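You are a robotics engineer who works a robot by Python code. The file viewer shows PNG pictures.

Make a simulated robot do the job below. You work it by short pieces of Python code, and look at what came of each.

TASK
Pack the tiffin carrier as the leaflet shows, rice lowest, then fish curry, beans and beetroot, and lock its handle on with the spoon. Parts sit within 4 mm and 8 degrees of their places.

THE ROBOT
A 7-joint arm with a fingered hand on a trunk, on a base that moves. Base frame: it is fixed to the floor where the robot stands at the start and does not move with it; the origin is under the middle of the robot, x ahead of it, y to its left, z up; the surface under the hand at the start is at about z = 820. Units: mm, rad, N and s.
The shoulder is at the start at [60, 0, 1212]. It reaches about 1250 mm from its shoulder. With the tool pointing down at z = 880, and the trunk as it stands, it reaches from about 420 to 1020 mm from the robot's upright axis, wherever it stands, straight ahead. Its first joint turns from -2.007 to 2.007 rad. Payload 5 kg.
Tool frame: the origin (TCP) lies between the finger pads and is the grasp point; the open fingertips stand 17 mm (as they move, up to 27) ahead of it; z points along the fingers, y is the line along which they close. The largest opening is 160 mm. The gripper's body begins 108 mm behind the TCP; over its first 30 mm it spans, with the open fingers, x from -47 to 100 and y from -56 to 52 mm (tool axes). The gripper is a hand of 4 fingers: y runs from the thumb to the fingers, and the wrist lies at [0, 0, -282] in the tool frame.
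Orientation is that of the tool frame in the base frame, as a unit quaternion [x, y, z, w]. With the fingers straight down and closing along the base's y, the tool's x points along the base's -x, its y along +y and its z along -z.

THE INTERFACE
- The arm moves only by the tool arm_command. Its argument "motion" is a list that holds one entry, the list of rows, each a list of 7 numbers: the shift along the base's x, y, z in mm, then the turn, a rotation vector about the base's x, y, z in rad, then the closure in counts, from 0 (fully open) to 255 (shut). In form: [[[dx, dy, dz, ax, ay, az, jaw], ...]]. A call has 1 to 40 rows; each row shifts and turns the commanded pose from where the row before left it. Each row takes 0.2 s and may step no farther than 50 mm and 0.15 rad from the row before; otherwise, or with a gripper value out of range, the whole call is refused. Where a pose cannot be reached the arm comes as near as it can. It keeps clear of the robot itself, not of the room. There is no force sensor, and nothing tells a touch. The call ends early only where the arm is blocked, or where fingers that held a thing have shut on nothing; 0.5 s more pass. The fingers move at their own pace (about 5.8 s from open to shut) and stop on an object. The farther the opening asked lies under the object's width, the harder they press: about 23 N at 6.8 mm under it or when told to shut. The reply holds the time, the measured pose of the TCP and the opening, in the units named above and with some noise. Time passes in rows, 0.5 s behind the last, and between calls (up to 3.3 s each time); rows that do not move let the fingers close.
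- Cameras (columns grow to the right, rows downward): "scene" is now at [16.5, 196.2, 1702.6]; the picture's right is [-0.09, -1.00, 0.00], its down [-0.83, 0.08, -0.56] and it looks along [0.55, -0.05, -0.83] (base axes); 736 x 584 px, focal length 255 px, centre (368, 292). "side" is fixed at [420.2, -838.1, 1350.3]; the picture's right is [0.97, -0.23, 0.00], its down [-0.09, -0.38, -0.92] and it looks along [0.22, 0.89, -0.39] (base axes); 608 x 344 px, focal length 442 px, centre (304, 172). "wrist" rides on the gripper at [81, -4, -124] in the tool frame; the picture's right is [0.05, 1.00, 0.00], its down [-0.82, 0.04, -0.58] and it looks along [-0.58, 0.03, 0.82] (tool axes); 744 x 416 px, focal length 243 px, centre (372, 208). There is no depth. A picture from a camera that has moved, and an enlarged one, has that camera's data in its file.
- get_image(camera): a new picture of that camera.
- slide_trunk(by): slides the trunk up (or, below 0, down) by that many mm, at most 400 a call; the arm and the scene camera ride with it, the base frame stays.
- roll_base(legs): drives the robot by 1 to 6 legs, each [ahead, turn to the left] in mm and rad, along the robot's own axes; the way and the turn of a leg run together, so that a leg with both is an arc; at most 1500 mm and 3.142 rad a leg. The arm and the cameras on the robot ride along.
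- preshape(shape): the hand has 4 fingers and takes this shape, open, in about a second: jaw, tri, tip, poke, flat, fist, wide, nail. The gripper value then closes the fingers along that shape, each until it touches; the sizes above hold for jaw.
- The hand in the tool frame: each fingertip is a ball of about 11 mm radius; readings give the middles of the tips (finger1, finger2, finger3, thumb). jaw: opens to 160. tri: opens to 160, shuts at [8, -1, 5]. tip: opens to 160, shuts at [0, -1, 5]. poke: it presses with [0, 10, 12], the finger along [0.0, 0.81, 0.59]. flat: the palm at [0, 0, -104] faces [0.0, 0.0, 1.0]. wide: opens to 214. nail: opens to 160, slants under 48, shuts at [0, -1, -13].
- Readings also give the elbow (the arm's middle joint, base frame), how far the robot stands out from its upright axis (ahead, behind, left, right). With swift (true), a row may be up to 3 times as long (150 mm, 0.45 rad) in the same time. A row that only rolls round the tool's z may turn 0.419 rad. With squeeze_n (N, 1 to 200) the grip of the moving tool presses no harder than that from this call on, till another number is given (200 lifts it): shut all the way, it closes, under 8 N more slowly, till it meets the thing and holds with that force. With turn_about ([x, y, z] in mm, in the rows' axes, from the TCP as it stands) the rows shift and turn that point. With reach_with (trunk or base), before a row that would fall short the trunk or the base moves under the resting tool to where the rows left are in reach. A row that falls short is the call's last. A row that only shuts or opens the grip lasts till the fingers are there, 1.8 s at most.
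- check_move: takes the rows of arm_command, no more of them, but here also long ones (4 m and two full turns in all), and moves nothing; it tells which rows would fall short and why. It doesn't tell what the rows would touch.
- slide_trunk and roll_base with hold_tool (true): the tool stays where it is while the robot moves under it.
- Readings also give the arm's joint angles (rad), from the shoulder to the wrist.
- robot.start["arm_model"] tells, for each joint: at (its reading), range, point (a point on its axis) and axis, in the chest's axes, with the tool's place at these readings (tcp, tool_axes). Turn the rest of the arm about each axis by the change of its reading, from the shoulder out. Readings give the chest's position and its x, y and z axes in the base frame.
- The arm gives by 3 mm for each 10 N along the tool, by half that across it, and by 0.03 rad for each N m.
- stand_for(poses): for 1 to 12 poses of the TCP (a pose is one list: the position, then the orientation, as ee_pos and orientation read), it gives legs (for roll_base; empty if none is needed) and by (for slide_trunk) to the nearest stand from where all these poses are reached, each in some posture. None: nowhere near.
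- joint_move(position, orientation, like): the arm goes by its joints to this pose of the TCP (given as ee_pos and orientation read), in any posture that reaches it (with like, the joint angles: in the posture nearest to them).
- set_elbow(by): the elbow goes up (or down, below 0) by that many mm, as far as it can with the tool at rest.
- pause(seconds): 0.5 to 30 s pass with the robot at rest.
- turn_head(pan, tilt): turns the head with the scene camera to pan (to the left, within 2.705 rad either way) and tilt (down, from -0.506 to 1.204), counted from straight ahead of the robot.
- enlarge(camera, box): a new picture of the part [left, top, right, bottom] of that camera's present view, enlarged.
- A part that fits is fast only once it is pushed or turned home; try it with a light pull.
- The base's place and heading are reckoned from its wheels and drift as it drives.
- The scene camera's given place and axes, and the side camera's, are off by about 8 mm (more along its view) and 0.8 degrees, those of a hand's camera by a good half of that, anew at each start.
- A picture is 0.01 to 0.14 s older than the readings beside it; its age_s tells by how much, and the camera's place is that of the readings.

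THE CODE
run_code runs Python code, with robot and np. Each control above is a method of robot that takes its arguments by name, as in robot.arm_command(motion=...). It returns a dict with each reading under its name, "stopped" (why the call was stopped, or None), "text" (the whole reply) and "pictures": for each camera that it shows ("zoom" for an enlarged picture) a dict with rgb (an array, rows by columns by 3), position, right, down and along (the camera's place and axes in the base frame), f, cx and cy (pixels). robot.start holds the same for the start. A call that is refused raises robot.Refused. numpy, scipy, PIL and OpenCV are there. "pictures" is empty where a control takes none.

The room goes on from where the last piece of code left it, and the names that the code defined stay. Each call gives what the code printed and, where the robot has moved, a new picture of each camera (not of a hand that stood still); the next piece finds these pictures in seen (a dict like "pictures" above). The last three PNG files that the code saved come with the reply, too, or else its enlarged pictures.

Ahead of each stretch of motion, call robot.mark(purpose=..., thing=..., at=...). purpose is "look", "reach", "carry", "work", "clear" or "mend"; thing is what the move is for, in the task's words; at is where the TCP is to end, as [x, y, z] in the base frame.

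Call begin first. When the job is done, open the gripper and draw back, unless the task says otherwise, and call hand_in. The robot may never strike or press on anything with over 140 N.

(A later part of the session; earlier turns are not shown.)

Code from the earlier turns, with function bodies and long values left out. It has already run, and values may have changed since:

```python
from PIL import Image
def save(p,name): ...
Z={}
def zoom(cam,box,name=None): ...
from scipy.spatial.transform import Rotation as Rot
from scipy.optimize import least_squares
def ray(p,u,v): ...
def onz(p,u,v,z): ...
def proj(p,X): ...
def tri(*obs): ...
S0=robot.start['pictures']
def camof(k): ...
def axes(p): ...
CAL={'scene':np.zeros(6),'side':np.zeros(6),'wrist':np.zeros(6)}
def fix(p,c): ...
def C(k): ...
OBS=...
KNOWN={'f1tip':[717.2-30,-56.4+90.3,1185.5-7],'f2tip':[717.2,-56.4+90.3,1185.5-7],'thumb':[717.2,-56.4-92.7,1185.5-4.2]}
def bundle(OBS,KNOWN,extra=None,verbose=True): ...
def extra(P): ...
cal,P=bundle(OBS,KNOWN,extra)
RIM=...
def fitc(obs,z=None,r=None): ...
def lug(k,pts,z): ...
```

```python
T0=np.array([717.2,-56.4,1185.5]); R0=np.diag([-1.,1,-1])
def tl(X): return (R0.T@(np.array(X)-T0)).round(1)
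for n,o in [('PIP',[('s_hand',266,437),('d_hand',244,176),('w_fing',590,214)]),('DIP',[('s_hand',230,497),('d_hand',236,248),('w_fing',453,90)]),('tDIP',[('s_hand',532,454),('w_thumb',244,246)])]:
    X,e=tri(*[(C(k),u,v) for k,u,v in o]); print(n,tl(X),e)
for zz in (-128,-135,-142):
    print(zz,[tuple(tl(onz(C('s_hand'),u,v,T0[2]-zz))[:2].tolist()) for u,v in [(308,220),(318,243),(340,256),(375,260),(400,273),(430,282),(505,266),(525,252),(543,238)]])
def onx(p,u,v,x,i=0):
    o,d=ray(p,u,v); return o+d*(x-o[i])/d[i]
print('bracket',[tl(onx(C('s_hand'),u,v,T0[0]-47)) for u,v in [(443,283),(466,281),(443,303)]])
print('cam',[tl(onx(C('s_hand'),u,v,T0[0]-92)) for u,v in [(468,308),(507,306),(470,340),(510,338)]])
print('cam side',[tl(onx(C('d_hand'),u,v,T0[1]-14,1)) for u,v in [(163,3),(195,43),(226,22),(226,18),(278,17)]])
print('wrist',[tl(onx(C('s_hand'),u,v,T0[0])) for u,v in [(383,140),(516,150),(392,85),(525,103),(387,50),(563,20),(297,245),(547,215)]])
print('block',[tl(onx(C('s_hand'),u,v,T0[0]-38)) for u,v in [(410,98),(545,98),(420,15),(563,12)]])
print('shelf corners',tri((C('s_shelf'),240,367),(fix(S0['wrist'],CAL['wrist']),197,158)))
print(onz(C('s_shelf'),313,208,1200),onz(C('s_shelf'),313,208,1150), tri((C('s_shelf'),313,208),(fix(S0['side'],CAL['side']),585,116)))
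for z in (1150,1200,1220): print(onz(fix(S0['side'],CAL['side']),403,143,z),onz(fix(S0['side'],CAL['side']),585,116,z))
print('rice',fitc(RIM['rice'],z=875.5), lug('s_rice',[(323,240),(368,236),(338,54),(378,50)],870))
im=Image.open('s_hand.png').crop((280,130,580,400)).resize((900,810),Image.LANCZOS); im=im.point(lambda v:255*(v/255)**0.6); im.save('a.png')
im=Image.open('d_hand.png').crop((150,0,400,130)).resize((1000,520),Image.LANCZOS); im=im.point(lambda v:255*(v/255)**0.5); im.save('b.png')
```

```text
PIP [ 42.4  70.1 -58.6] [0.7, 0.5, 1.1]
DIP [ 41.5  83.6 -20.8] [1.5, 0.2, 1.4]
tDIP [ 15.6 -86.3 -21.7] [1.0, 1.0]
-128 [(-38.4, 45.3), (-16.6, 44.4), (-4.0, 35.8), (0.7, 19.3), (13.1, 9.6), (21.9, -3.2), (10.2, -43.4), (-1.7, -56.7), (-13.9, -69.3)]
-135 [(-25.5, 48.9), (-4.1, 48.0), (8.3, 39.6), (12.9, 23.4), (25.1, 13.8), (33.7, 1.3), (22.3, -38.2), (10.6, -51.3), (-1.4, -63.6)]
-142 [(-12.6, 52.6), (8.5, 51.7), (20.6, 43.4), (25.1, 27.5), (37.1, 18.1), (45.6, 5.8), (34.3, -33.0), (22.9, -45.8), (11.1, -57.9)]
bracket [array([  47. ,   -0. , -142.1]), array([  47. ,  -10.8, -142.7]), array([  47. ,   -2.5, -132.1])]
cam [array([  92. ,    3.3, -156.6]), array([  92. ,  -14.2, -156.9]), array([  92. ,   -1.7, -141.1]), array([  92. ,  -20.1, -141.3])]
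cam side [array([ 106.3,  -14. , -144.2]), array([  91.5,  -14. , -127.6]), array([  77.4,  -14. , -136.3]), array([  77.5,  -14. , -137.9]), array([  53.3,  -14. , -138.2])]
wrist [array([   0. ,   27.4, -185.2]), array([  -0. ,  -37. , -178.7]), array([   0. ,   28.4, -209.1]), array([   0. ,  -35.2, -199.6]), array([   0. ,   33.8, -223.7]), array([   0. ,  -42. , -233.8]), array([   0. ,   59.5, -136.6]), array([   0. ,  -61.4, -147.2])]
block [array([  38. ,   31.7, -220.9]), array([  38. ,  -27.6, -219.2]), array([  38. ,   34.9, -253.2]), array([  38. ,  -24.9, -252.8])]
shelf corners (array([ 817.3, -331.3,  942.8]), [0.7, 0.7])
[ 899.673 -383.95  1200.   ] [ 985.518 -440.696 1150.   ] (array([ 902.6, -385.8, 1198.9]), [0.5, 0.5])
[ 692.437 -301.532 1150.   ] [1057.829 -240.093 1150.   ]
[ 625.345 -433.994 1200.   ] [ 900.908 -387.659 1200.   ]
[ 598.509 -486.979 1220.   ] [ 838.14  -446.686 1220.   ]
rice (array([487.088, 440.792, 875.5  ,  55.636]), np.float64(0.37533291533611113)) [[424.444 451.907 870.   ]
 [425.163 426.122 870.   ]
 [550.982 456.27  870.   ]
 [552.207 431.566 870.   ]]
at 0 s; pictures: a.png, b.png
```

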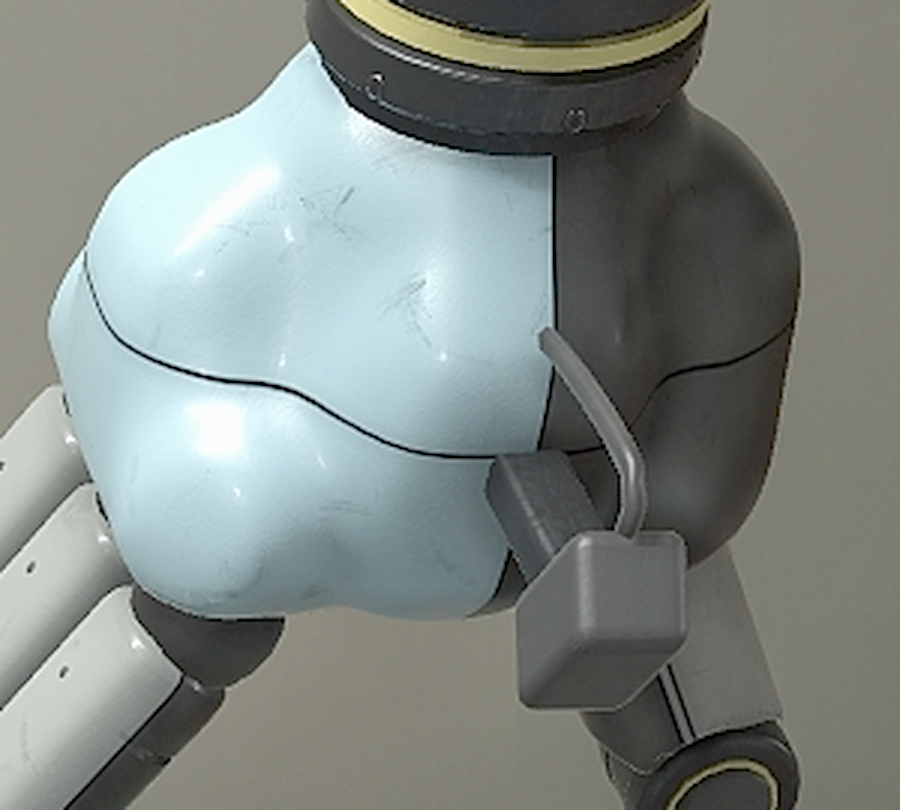

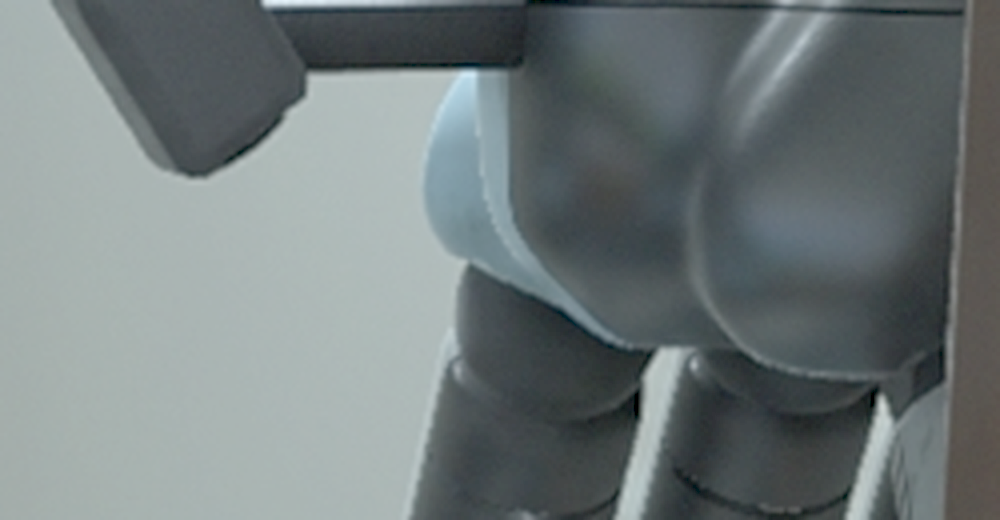

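```python
from scipy.spatial.transform import Slerp
def ori(yaw,beta=0,alpha=0):
    return Rot.from_euler('z',yaw,degrees=True)*Rot.from_matrix(R0)*Rot.from_euler('x',-beta,degrees=True)*Rot.from_euler('y',alpha,degrees=True)
def cnt(w): return float(np.clip(255*(1-w/160),0,255))
ST={'p':np.array([717.2,-56.4,1185.5]),'R':ori(0),'j':0.0}
def plan(way,jaw=None,v=40,w=0.11,acc=10,blend=60,vend=None,jaw_from=0.0):
    """way: list of (pos,Rot); corners rounded; trapezoid speed"""
    ps=[ST['p']]+[np.array(a,float) for a,b in way]; Rs=[ST['R']]+[b for a,b in way]
    L=[max(np.linalg.norm(ps[i+1]-ps[i]),(Rs[i+1]*Rs[i].inv()).magnitude()*v/w,1e-3) for i in range(len(way))]
    S=np.concatenate([[0],np.cumsum(L)]); Q=np.array([np.concatenate([p,(R*Rs[0].inv()).as_rotvec()]) for p,R in zip(ps,Rs)])
    def lin(s): return np.array([np.interp(s,S,Q[:,k]) for k in range(6)])
    bl=blend if isinstance(blend,(list,tuple)) else [blend]*len(way)
    def at(s):
        for i in range(1,len(S)-1):
            b=min(bl[i-1],L[i-1]*(0.95 if i==1 else .5),L[i]*(0.95 if i==len(S)-2 else .5))
            if b>0 and abs(s-S[i])<b:
                t=(s-S[i]+b)/(2*b); return (1-t)**2*lin(S[i]-b)+2*t*(1-t)*Q[i]+t*t*lin(S[i]+b)
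        return lin(s)
    n=1
    while True:
        k=np.arange(n); sp=np.minimum(np.minimum(acc*(k+.6),(vend or acc)*(n-k-.4)),v)
        if sp.sum()>=S[-1]: break
        n+=1
    ss=np.cumsum(sp)*S[-1]/sp.sum(); rows=[];p,R=ps[0],Rs[0]
    for s in ss:
        q=at(s); R2=Rot.from_rotvec(q[3:])*Rs[0]
        j=ST['j'] if (jaw is None or s<jaw_from*S[-1]) else jaw
        rows.append([*map(float,q[:3]-p),*map(float,(R2*R.inv()).as_rotvec()),j]);p,R=q[:3],R2
    return rows
LAST=None
def run(rows,**kw):
    global LAST
    for i in range(0,len(rows),40):
        ch=rows[i:i+40]; r=robot.arm_command(motion=[ch],**kw); LAST=r
        for a in ch: ST['p']=ST['p']+a[:3]; ST['R']=Rot.from_rotvec(a[3:6])*ST['R']; ST['j']=a[6]
        if r['stopped']: print('STOPPED',r['stopped'],r['text']); break
    e=np.array(r['ee_pos'])-ST['p']; er=np.degrees((Rot.from_quat(r['orientation'])*ST['R'].inv()).as_rotvec())
    print(len(rows),'rows; t',r['clock'],'pos',r['ee_pos'],'err',e.round(1),er.round(2),'w',r['gripper_width'],'tips',r['fingertips'],'q',r['joint angles'])
    return r
def go(way,jaw=None,sq=None,**kw):
    rows=plan(way,jaw,**kw); return run(rows,**({'squeeze_n':sq} if sq else {}))
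def grip(j,n=1,sq=None): return run([[0,0,0,0,0,0,j]]*n,**({'squeeze_n':sq} if sq else {}))
def chk(way):
    rows=[];p,R=ST['p'],ST['R']
    for a,b in way: rows.append([*map(float,np.array(a)-p),*map(float,(b*R.inv()).as_rotvec()),ST['j']]);p,R=np.array(a),b
    print(robot.check_move(motion=[rows])['text'])
GP=np.array([0,-1,14.])
Rr=ori(10.2,6); pr=np.array([487.6,441.2,856])-Rr.apply(GP)
Rf=ori(-61,6); pf=np.array([691.5,395.2,861])-Rf.apply(GP)
up=lambda p,z:np.array([p[0],p[1],z])
chk([(up(pr,1185),Rr),(pr,Rr),(up(pr,1160),Rr),(up(pf,1160),Rf),(pf,Rf)])
```

```text
every row is in reach
fingertips at the last pose, as now bent (base frame): [[755.0, 465.0, 878.0], [770.0, 439.0, 878.0], [784.0, 412.0, 878.0], [611.0, 351.0, 861.0]]
at 0 s; pictures: scene, wrist, side
```

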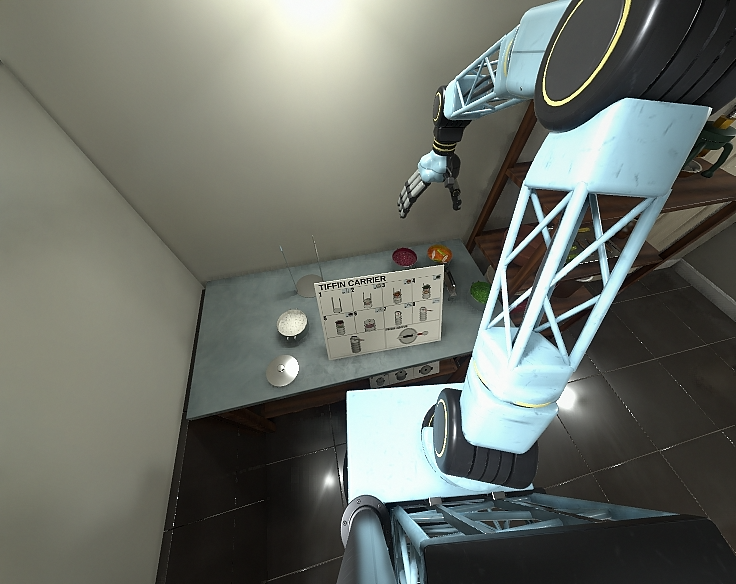

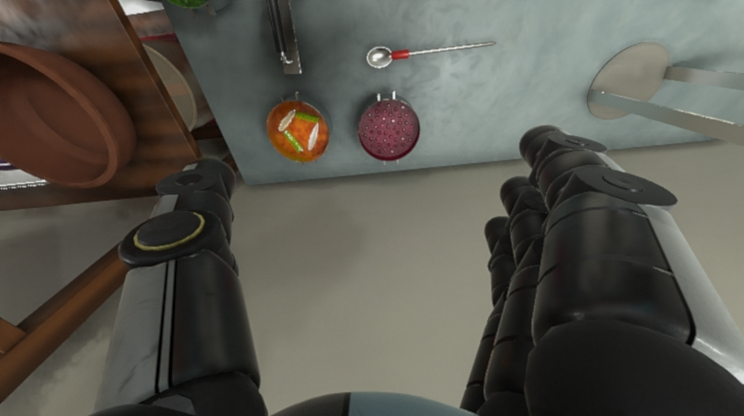

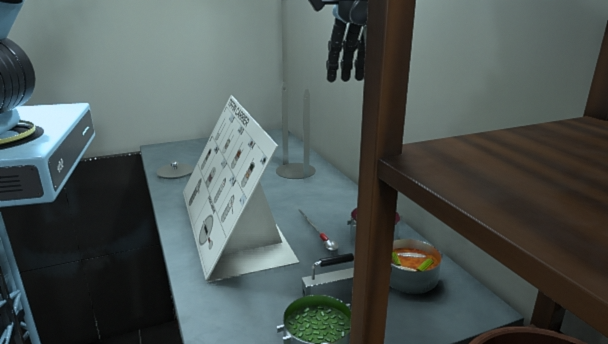

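```python
robot.mark(purpose='reach',thing='rice tin',at=pr.round().tolist())
r=go([(up(pr,1175),Rr),(up(pr,1060),Rr)],jaw=cnt(134),v=45,blend=70)
```

```text
19 rows; t 4.2 pos [488.5, 442.1, 1060.0] err [0.8 1.4 0. ] [-0.11 -0.2  -0.1 ] w 133.3 tips [[31.1, 77.2, 7.4], [0.3, 76.8, 6.9], [-30.6, 76.8, 7.1], [0.0, -79.0, 3.5]] q [-0.41, 0.473, 0.436, 1.951, -0.175, 0.702, -0.817]
at 4 s; pictures: scene, wrist, side
```

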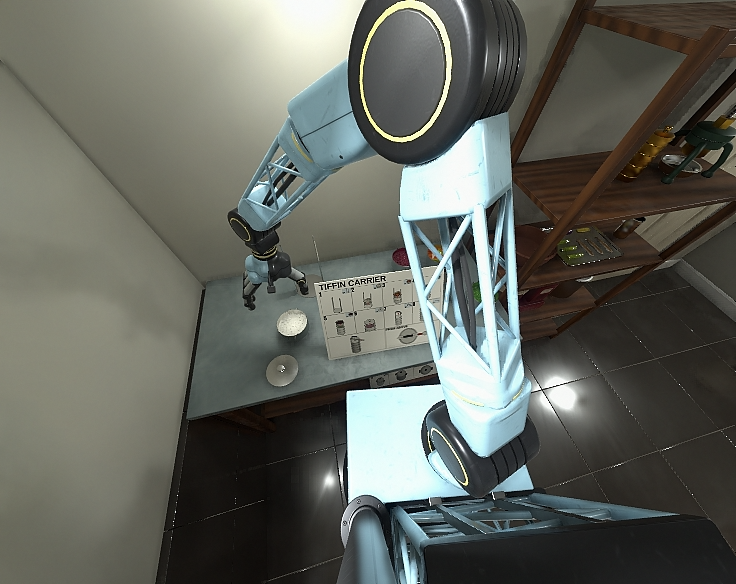

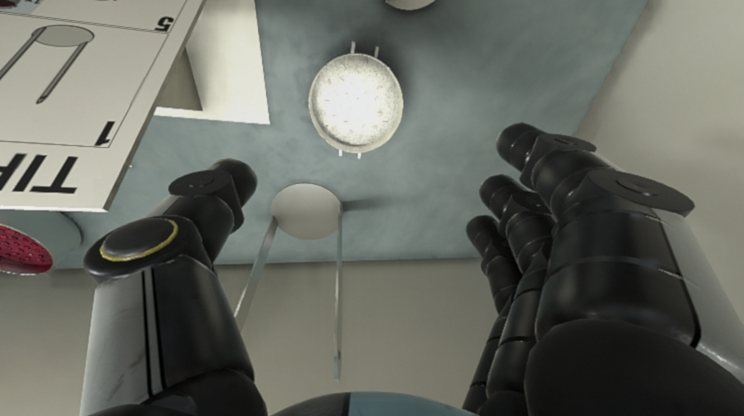

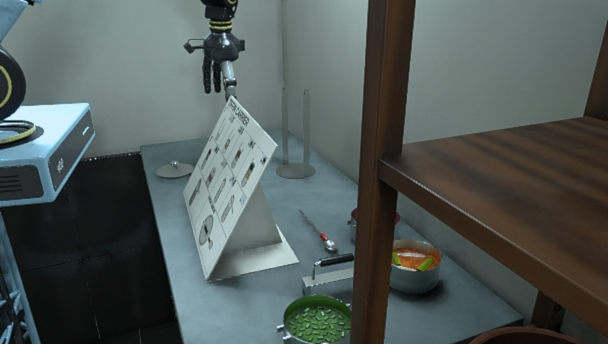

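```python
def zoomavg(cam,box,name,n=4):
    ps=[robot.enlarge(camera=cam,box=[int(b) for b in box])['pictures']['zoom'] for i in range(n)]
    p=dict(ps[0])
    for k in ['position','right','down','along']: p[k]=np.mean([q[k] for q in ps],0)
    p['rgb']=np.mean([q['rgb'] for q in ps],0).astype('uint8'); p['spread']=np.std([q['position'] for q in ps],0)
    Z[name]=p; save(p,name+'.png'); return p
print(zoomavg('wrist',[270,30,440,170],'w2_rice')['spread']);zoomavg('wrist',[200,170,400,390],'w2_frame');zoom('side',[165,0,275,100],'d2_hand')
r=robot.get_image(camera='wrist');print(r['text'], r.keys())
```

```text
[0. 0. 0.]
taken dict_keys(['stopped', 'text', 'taken', 'pictures'])
at 4 s; pictures: w2_rice.png, w2_frame.png, d2_hand.png
```

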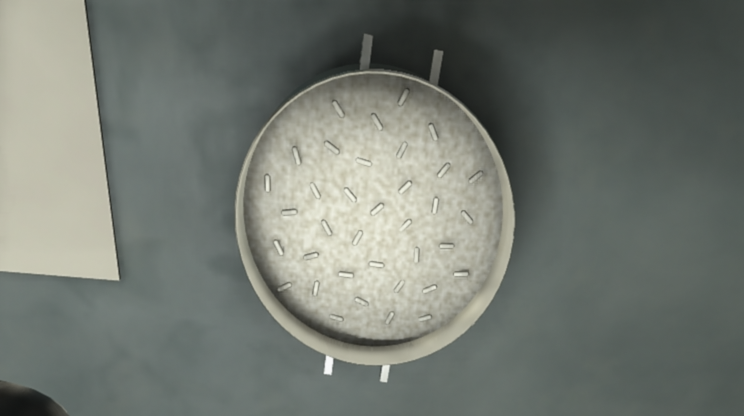

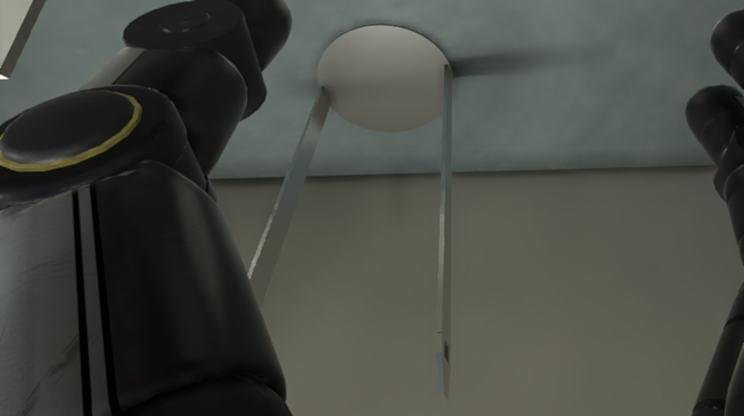

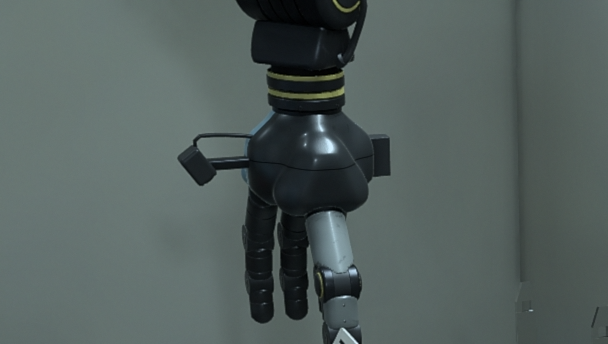

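```python
def bright(k,g=.55,box=None,s=1,name=None):
    im=Image.fromarray(Z[k]['rgb'])
    if box: im=im.crop(box)
    if s!=1: im=im.resize((int(im.width*s),int(im.height*s)),Image.LANCZOS)
    im.point(lambda v:255*(v/255)**g).save((name or k)+'.png')
zoom('side',[180,18,260,63],'d2_palm');bright('d2_palm',.5,s=2)
zoom('scene',[220,215,320,315],'s2_hand');bright('s2_hand')
T1=np.array(LAST['ee_pos']);R1=Rot.from_quat(LAST['orientation'])
def ontool(p,u,v,i,val,T,R):
    o,d=ray(p,u,v);o=R.inv().apply(o-T);d=R.inv().apply(d);return (o+d*(val-o[i])/d[i]).round(1)
for uv in [(390,137),(390,175),(370,135),(247,165),(178,158),(200,186),(216,173),(267,100),(345,100),(251,55),(352,55),(357,30),(335,27)]: print(uv,ontool(C('d2_hand'),*uv,1,0,T1,R1))
print(proj(C('d2_hand'),T1+R1.apply([30,77,7])),proj(C('d2_hand'),T1+R1.apply([0,77,7])))
RIM['rice'].append(('w2_rice',[(235,215),(252,145),(300,92),(370,68),(445,92),(495,148),(515,222),(497,295),(450,344),(378,365),(305,343),(255,288)]))
print(fitc(RIM['rice']),fitc(RIM['rice'][1:],z=875.5))
X=lug('w2_rice',[(368,35),(439,51),(328,374),(384,382)],870);d=X[2:].mean(0)-X[:2].mean(0);print(X,X.mean(0),np.degrees(np.arctan2(d[1],d[0])))
print([proj(C('w2_frame'),P[n]) for n in ['pLt','pLb','pRb','pRb2','lTL']])
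```

```text
(390, 137) [ -67.3    0.  -153.8]
(390, 175) [ -66.7    0.  -123.3]
(370, 135) [ -50.7    0.  -156.1]
(247, 165) [  49.4    0.  -137.3]
(178, 158) [ 102.1    0.  -145.3]
(200, 186) [  87.1    0.  -123. ]
(216, 173) [  74.     0.  -132.3]
(267, 100) [  30.7    0.  -186.1]
(345, 100) [ -31.1    0.  -184. ]
(251, 55) [  41.     0.  -219.7]
(352, 55) [ -38.     0.  -217.9]
(357, 30) [ -42.6    0.  -236.3]
(335, 27) [ -25.2    0.  -238.8]
[261.065 310.696] [294.912 307.765]
(array([485.371, 439.134, 878.889,  55.075]), np.float64(0.6671045730555102)) (array([486.255, 438.915, 875.5  ,  55.41 ]), np.float64(0.41269067336136606))
[[422.623 423.234 870.   ]
 [421.617 448.911 870.   ]
 [551.324 428.712 870.   ]
 [550.526 454.396 870.   ]] [486.523 438.813 870.   ] 2.4367130420039675
[array([450.043, 399.196]), array([449.25 ,  65.528]), array([325.61 ,  87.639]), array([331.066, 102.714]), array([22.594, 81.603])]
at 4 s; pictures: d2_palm.png, s2_hand.png
```

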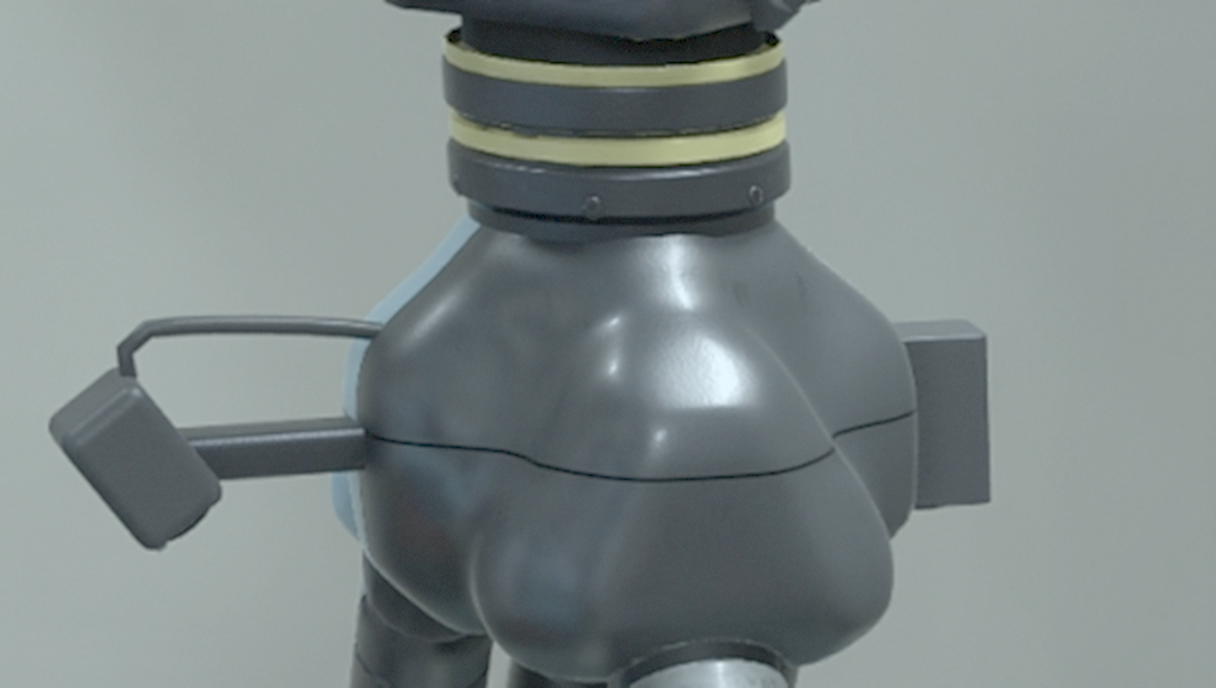

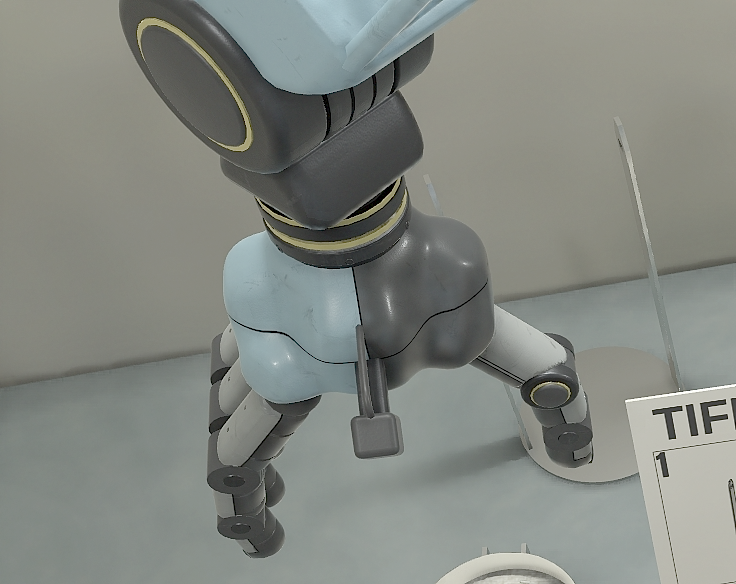

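```python
OBS['pLt'].append(('w2_frame',446.5,398));OBS['pLb'].append(('w2_frame',448,64.5));OBS['pRb'].append(('w2_frame',324,86))
OBS['r1']=[('s_rice',368,236),('w2_rice',368,35)];OBS['r2']=[('s_rice',323,240),('w2_rice',439,51)]
OBS['r3']=[('s_rice',378,50),('w2_rice',328,374)];OBS['r4']=[('s_rice',338,54),('w2_rice',384,382)]
OBS['f1b']=[('d2_hand',262,310),('s2_hand',262,537)];KNOWN['f1b']=T1+R1.apply([30,77,7])
OBS['lens']=[('d2_palm',95,264),('s2_hand',378,445)]
del OBS['lens']
import io,contextlib
def quiet(f,*a,**k):
    b=io.StringIO()
    with contextlib.redirect_stdout(b): r=f(*a,**k)
    return r,b.getvalue().splitlines()
def extra(P):
    return [(P['tFR'][2]-P['tNL'][2])/1,(P['tFL'][2]-P['tNL'][2])/3,(P['tFR'][2]-820)/5,(P['lTL'][2]-P['lTR'][2]),(P['lBL'][2]-P['lBR'][2]),P['pLt'][2]-P['pRt'][2],P['pLb'][2]-P['pRb'][2],P['pRb2'][2]-P['pRb'][2],P['h1'][2]-P['h2'][2],P['r1'][2]-P['r3'][2],P['r2'][2]-P['r4'][2]]
(cal,P),o=quiet(bundle,OBS,KNOWN,extra);print('\n'.join(o[8:13]+o[-9:]));CAL.update(cal)
print(fitc(RIM['rice']),fitc(RIM['fish']))
print(ontool(C('d2_palm'),95,264,1,-4,T1,R1), R1.inv().apply(C('w2_rice')['position']-T1),R1.inv().apply(Z['w2_rice']['position']-T1))
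print([ontool(C('s2_hand'),u,v,0,99,T1,R1) for u,v in [(352,430),(402,428)]])
```

```text
pLt s_frame [0.2 1.5] | pLt d_frame [ 0.9 -0.6] | pLt w2_frame [0.  0.1] | [ 670.5  449.2 1089.7]
pRt s_frame [0.1 1.9] | pRt d_frame [ 1.2 -1.3] | [ 712.5  340.7 1089.7]
pLb s_frame [0.3 0.2] | pLb d_frame [-0.5  0.1] | pLb w_frame [0.1 0.1] | pLb w2_frame [-0.1  0.1] | [660.6 445.8 825.3]
pRb d_frame [-0.4  0.7] | pRb w_frame [-0.1 -0.2] | pRb w2_frame [0.2 0.5] | [703.3 336.9 825.5]
pRb2 d_frame [-0.2  0.2] | pRb2 w_frame [0. 0.] | [721.  342.1 825.6]
f1tip s_hand [-0.2 -0.8] | f1tip d_hand [-0.5  0.4] | f1tip w_fing [-4.7 -3.6] | [ 687.3   34.5 1178.9]
f2tip d_hand [-0.6  0.5] | f2tip w_fing [-0.8  1.5] | [ 717.5   33.9 1178.9]
thumb s_hand [ 1. -1.] | thumb w_thumb [4.6 1.2] | [ 716.3 -148.7 1180.2]
r1 s_rice [ 0.4 -0.1] | r1 w2_rice [ 0.1 -0. ] | [422.7 423.6 875.6]
r2 s_rice [0.9 0.2] | r2 w2_rice [0.1 0. ] | [421.7 448.8 875.6]
r3 s_rice [ 0.3 -0.5] | r3 w2_rice [ 0.1 -0.1] | [549.  429.2 875.6]
r4 s_rice [-0.6 -1. ] | r4 w2_rice [-0.1 -0.2] | [548.2 454.3 875.5]
f1b d2_hand [-0.4  0.8] | f1b s2_hand [-0.9 -0.5] | [ 445.4  511.8 1060.6]
11.555388134894432 {'scene': array([-0.023, -9.415, -3.067, -0.021,  0.009,  0.02 ]), 'side': array([ 1.233, -2.713, -2.195, -0.004,  0.002,  0.006]), 'wrist': array([0.297, 3.839, 7.208, 0.004, 0.002, 0.003])}
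(array([486.097, 439.486, 877.224,  55.257]), np.float64(0.4518908894079052)) (array([ 793.272, -184.252,  876.618,   55.21 ]), np.float64(1.063311636224452))
[  80.4   -4.  -127. ] [  75.496   -5.283 -119.828] [  82.767   -5.945 -123.499]
[array([  99. ,    0. , -157.5]), array([  99. ,  -19. , -154.6])]
at 4 s; pictures: none, as the robot has not moved
```

```python
for p in [LAST['pictures'].get('wrist'),seen.get('wrist'),Z['w2_rice'],robot.get_image(camera='wrist')['pictures']['wrist']]:
    if p: print(p['position'],p['right'],p['along'],ST['R'].inv().apply(p['position']-ST['p']),ST['R'].inv().apply(p['right']),ST['R'].inv().apply(p['along']))
print(LAST['text'])
print(repr(S0['wrist']['along'].tolist()),Z['w_a']['position'],Z['w_a']['along'].tolist(),Z['w_fish']['position'])
AM=robot.start['arm_model']
def fk(q,chest=(0,0,1211.5)):
    R=Rot.identity();t=np.zeros(3)
    for i in range(7):
        Ri=Rot.from_rotvec(np.array(AM['axis'][i])*(q[i]-AM['at'][i]));pt=np.array(AM['point'][i])
        t=t+R.apply(pt-Ri.apply(pt));R=R*Ri
    return R.apply(AM['tcp'])+t+chest,R*Rot.from_matrix(np.array(AM['tool_axes']).T)
p,R=fk(LAST['joint angles'],LAST['chest position']);print(p,ST['p'],np.degrees((R*ST['R'].inv()).as_rotvec()))
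```

```text
[ 409.9  409.3 1182. ] [-0.225  0.969  0.1  ] [ 0.55   0.211 -0.808] [  82.121   -4.321 -123.126] [0.05  0.999 0.004] [-0.579  0.025  0.815]
[ 409.9  409.3 1182. ] [-0.225  0.969  0.1  ] [ 0.55   0.211 -0.808] [  82.121   -4.321 -123.126] [0.05  0.999 0.004] [-0.579  0.025  0.815]
[ 409.9  409.3 1182. ] [-0.225  0.969  0.1  ] [ 0.55   0.211 -0.808] [  82.121   -4.321 -123.126] [0.05  0.999 0.004] [-0.579  0.025  0.815]
clock: 4.2
ee_pos: [488.5, 442.1, 1060.0]
orientation: [-0.088, 0.995, 0.051, -0.003]
gripper_width: 133.3
shape: jaw
fingertips: [[31.1, 77.2, 7.4], [0.3, 76.8, 6.9], [-30.6, 76.8, 7.1], [0.0, -79.0, 3.5]]
joint angles: [-0.41, 0.473, 0.436, 1.951, -0.175, 0.702, -0.817]
elbow: [292.7, 122.5, 1640.5]
joints allow a turn about the tool's z of: [4.887, -2.967]
trunk travel left (down, up): [-567.0, 423.0]
robot x, y, heading: [-0.8, 1.6, -0.0]
stands out: [559.0, 310.0, 541.0, 350.0]
chest position: [0.1, 0.5, 1211.5]
chest axes: [[1.0, 0.0001, -0.0002], [-0.0001, 1.0, -0.0002], [0.0002, 0.0002, 1.0]]
head pan, tilt: [-0.093, 0.981]
[0.5762, 0.0311, -0.8167] [ 636.1  -60.7 1308.5] [0.5762, 0.0311, -0.8167] [ 636.1  -60.7 1308.5]
[ 488.182  440.951 1058.039] [ 487.683  440.739 1060.   ] [-0.156 -0.175 -0.238]
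at 4 s; pictures: none, as the robot has not moved
```

```python
for n,uv,x in [('PIP',(232,480),42.4),('DIP',(237,527),41.5),('tip',(262,537),30),('tPIP',(549,391),16),('tDIP',(568,437),15),('ttip',(570,447),0)]:
    print(n,ontool(C('s2_hand'),*uv,0,x,ST['p'],ST['R']))
w=fix(seen['wrist'],CAL['wrist'])
for n,uv,x in [('PIP',(638,190),42.4),('DIP',(565,143),41.5),('tip',(519,144),30),('tPIP',(137,240),16),('tDIP',(201,181),15),('ttip',(234,180),0)]:
    print(n,ontool(w,*uv,0,x,ST['p'],ST['R']))
```

```text
PIP [ 42.4  73.2 -60.6]
DIP [ 41.5  81.1 -21.2]
tip [30.  76.4  6.6]
tPIP [ 16.  -75.3 -64.3]
tDIP [ 15.  -80.9 -23.2]
ttip [ -0.  -80.9   5.7]
PIP [ 42.4  73.7 -59.4]
DIP [ 41.5  78.8 -19.4]
tip [30.  77.9  9.4]
tPIP [ 16.  -78.3 -61.5]
tDIP [ 15.  -81.3 -20.7]
ttip [  0.  -83.1   7. ]
at 4 s; pictures: none, as the robot has not moved
```

```python
GP=np.array([0,-1,5.3])
Rr=ori(-0.6,10); cr=np.array([486.0,439.3,855]); pr=cr-Rr.apply(GP)
robot.mark(purpose='reach',thing='rice tin',at=pr.round().tolist())
r=go([(up(pr,920),Rr),(pr,Rr)],v=35,vend=6,blend=30)
zoom('wrist',[200,60,560,300],'w3_a')
```

```text
11 rows; t 6.9 pos [486.8, 439.7, 858.9] err [ 0.8  0.3 -1.5] [-0.13  0.14  0.27] w 133.3 tips [[31.1, 77.2, 7.4], [0.3, 76.8, 6.9], [-30.6, 76.8, 7.1], [0.0, -79.0, 3.5]] q [-0.513, 0.766, 0.279, 2.023, -0.229, 0.267, -0.642]
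at 7 s; pictures: scene, wrist, side, w3_a.png
```

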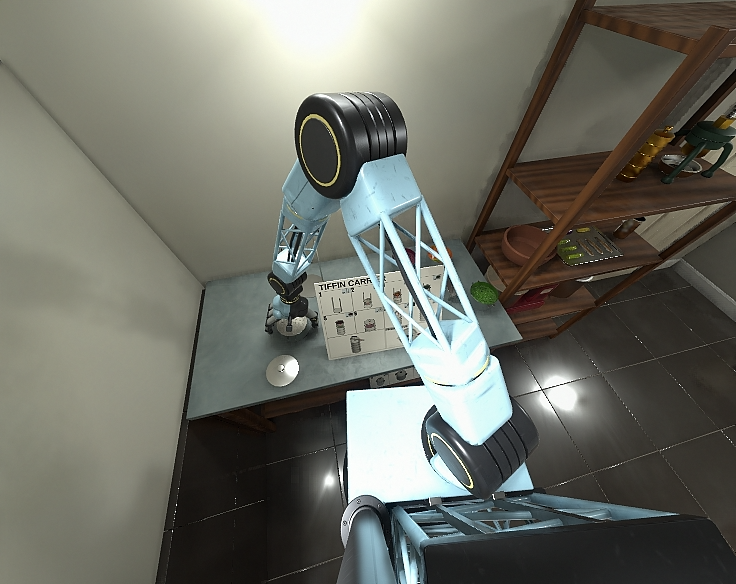

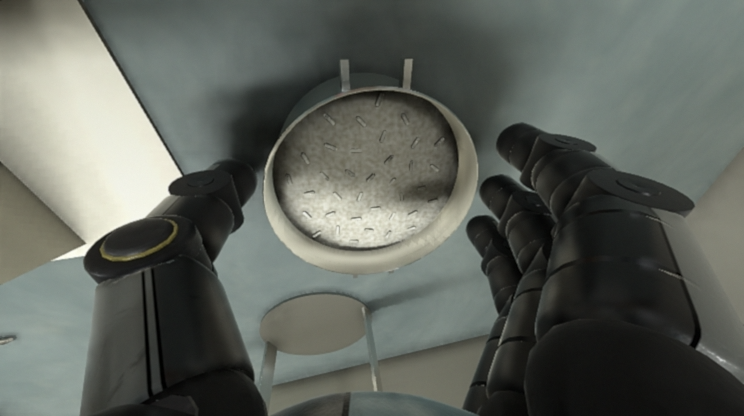

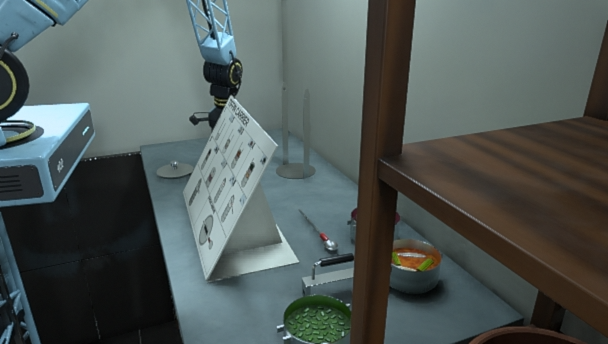

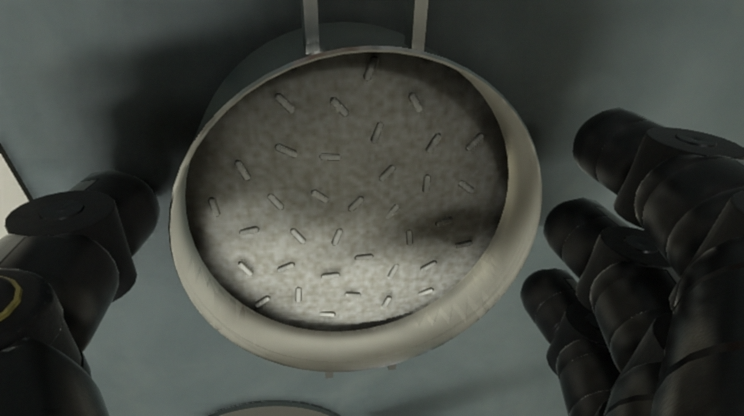

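```python
BOX=[160,45,585,283]
zoom('wrist',BOX,'w3_ref')
print(fitc([('w3_a',[(169,225),(186,150),(240,90),(350,45),(450,60),(515,112),(542,195),(520,280),(450,345),(345,371),(250,352),(190,295)])],r=55.3))
r=grip(255,1,sq=20)
zoom('wrist',BOX,'w3_grip')
```

```text
(array([483.507, 439.596, 877.176,  55.298]), np.float64(0.8642463260736248))
1 rows; t 9.4 pos [486.8, 439.6, 858.8] err [ 0.8  0.2 -1.6] [-0.24  0.15  0.27] w 97.4 tips [[29.7, 56.1, 6.4], [-0.1, 64.5, 5.7], [-29.8, 55.7, 6.2], [0.0, -64.0, 4.0]] q [-0.517, 0.764, 0.276, 2.023, -0.229, 0.269, -0.641]
at 9 s; pictures: scene, wrist, side, w3_ref.png, w3_grip.png
```

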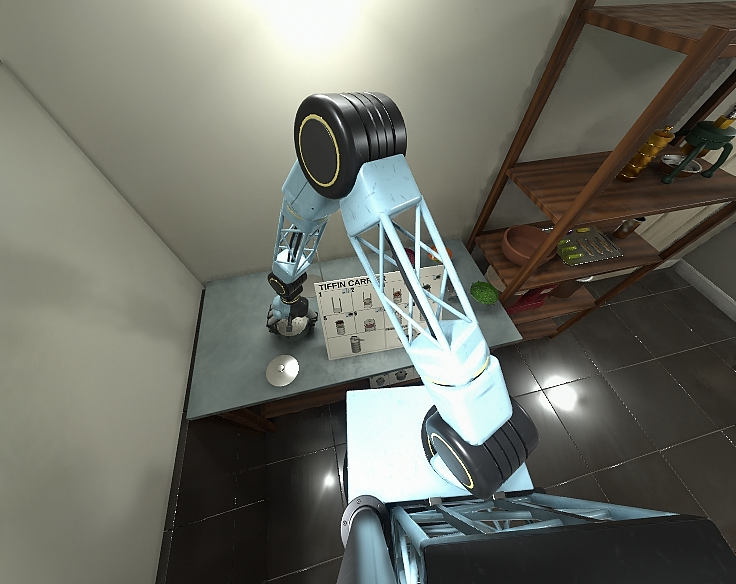

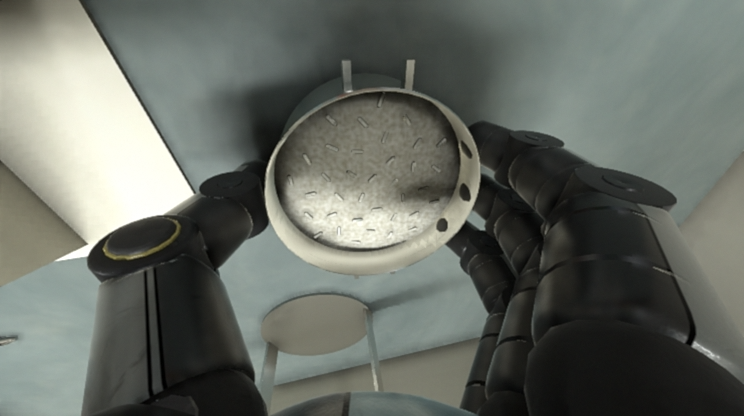

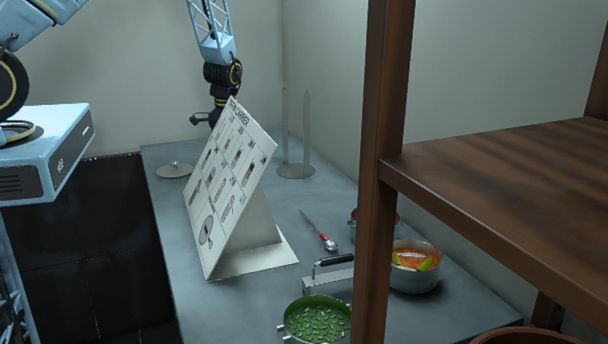

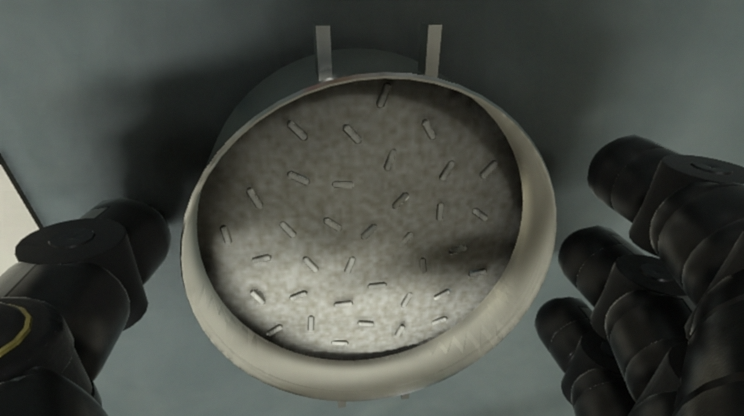

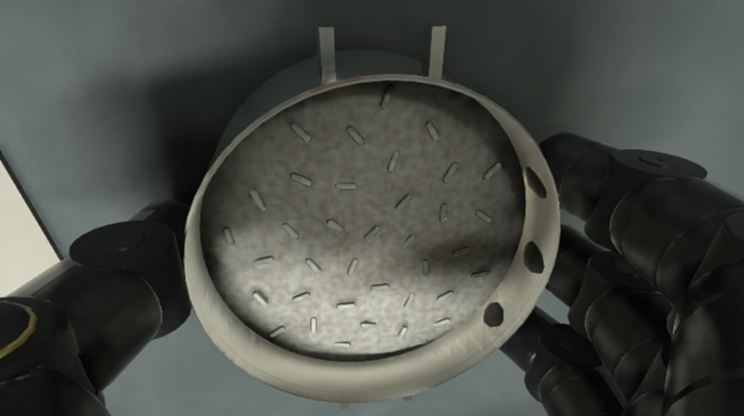

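```python
FC=np.array([691.3,395.0]);FA=-68.8
Rf=ori(FA-3,10); pf=np.array([*FC,860])-Rf.apply(GP)
robot.mark(purpose='carry',thing='rice tin',at=pf.round().tolist())
r=go([(up(pr,900),Rr),(up(pr,1160),ori(-35,10)),(up(pf,1142),Rf)],v=40,acc=8,vend=7,blend=[20,75])
zoom('wrist',[160,20,585,330],'w4');zoom('side',[255,50,355,130],'d4');zoom('scene',[255,195,345,285],'s4')
for k in ['w4','d4','s4']: bright(k,.7)
```

```text
STOPPED stopped in row 9: the held thing left the tool; the commanded pose is now the measured one clock: 11.6
ee_pos: [487.3, 438.5, 1096.0]
orientation: [0.23, 0.969, 0.083, 0.022]
gripper_width: 60.2
shape: jaw
fingertips: [[30.2, 39.9, 6.7], [0.5, 47.2, 6.7], [-30.3, 39.5, 5.2], [0.1, -39.9, 3.7]]
joint angles: [-0.592, 0.349, 0.216, 2.012, -0.038, 0.623, -0.284]
elbow: [229.1, 124.0, 1668.2]
joints allow a turn about the tool's z of: [4.189, -3.665]
trunk travel left (down, up): [-568.0, 422.0]
robot x, y, heading: [-0.8, 1.6, -0.0]
stands out: [559.0, 310.0, 523.0, 350.0]
chest position: [0.3, 0.6, 1212.9]
chest axes: [[1.0, 0.0, -0.0005], [0.0, 1.0, -0.0006], [0.0005, 0.0006, 1.0]]
head pan, tilt: [-0.091, 0.981]
stopped in row 9: the held thing left the tool; the commanded pose is now the measured one
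19 rows; t 11.6 pos [487.3, 438.5, 1096.0] err [-204.1   43.5  -46. ] [-0.3  -0.06 45.07] w 60.2 tips [[30.2, 39.9, 6.7], [0.5, 47.2, 6.7], [-30.3, 39.5, 5.2], [0.1, -39.9, 3.7]] q [-0.592, 0.349, 0.216, 2.012, -0.038, 0.623, -0.284]
at 13 s; pictures: scene, wrist, side, w4.png, d4.png, s4.png
```

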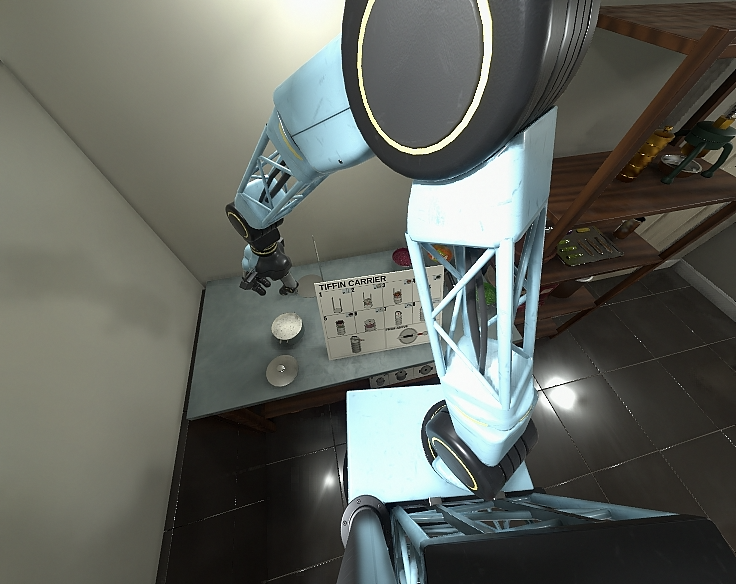

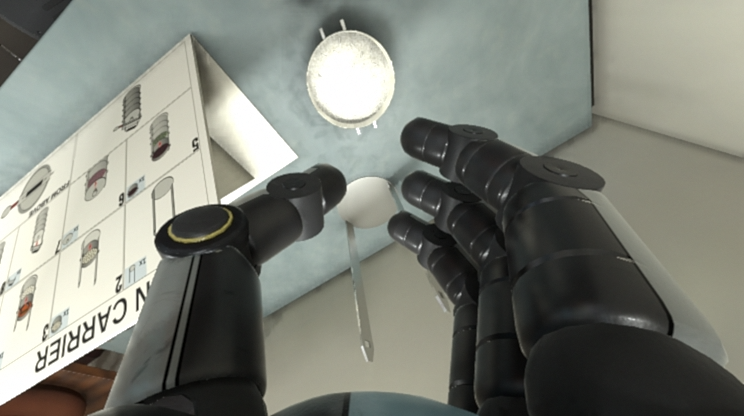

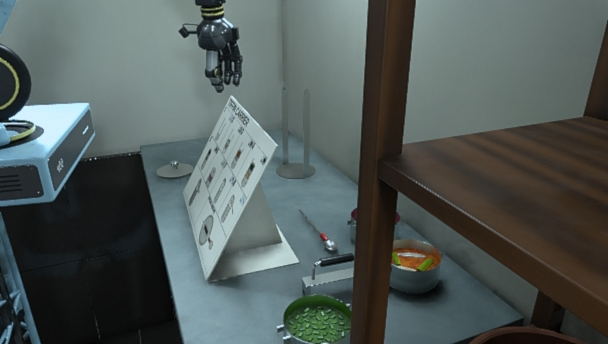

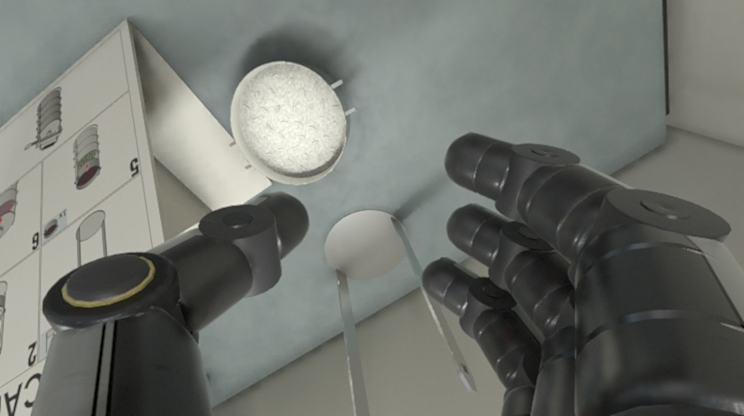

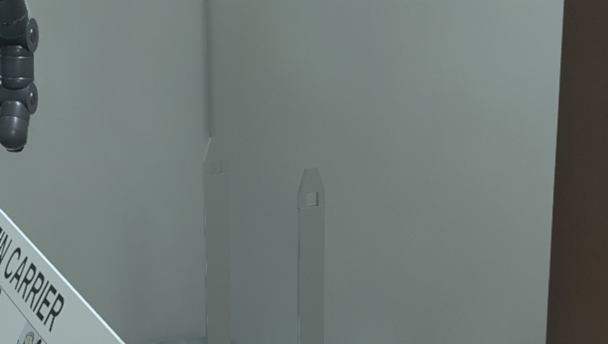

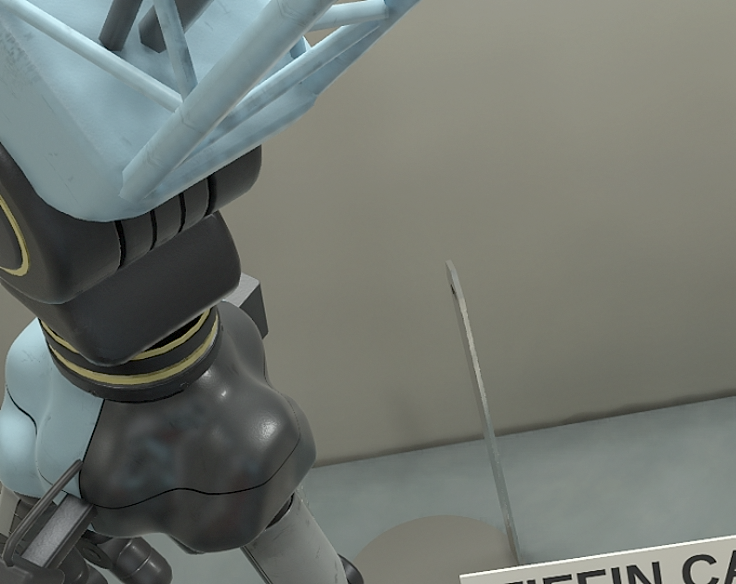

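```python
r=robot.pause(seconds=1.5);print(r['text']);LAST=r
zoom('wrist',[230,10,480,160],'w5');zoom('scene',[250,290,350,395],'s5')
```

```text
clock: 15.7
ee_pos: [486.8, 438.1, 1096.1]
orientation: [0.229, 0.97, 0.083, 0.022]
gripper_width: 0.0
shape: jaw
fingertips: [[30.2, 4.9, 6.1], [0.5, 10.7, 6.3], [-29.7, 5.1, 6.2], [0.3, -9.8, 3.4]]
joint angles: [-0.592, 0.349, 0.216, 2.012, -0.04, 0.623, -0.286]
elbow: [230.0, 123.6, 1665.7]
trunk travel left (down, up): [-568.0, 422.0]
robot x, y, heading: [-0.8, 1.6, -0.0]
stands out: [548.0, 310.0, 503.0, 350.0]
chest position: [-0.1, 0.2, 1213.0]
chest axes: [[1.0, 0.0, -0.0001], [0.0, 1.0, -0.0002], [0.0001, 0.0002, 1.0]]
head pan, tilt: [-0.093, 0.981]
at 16 s; pictures: scene, wrist, side, w5.png, s5.png
```

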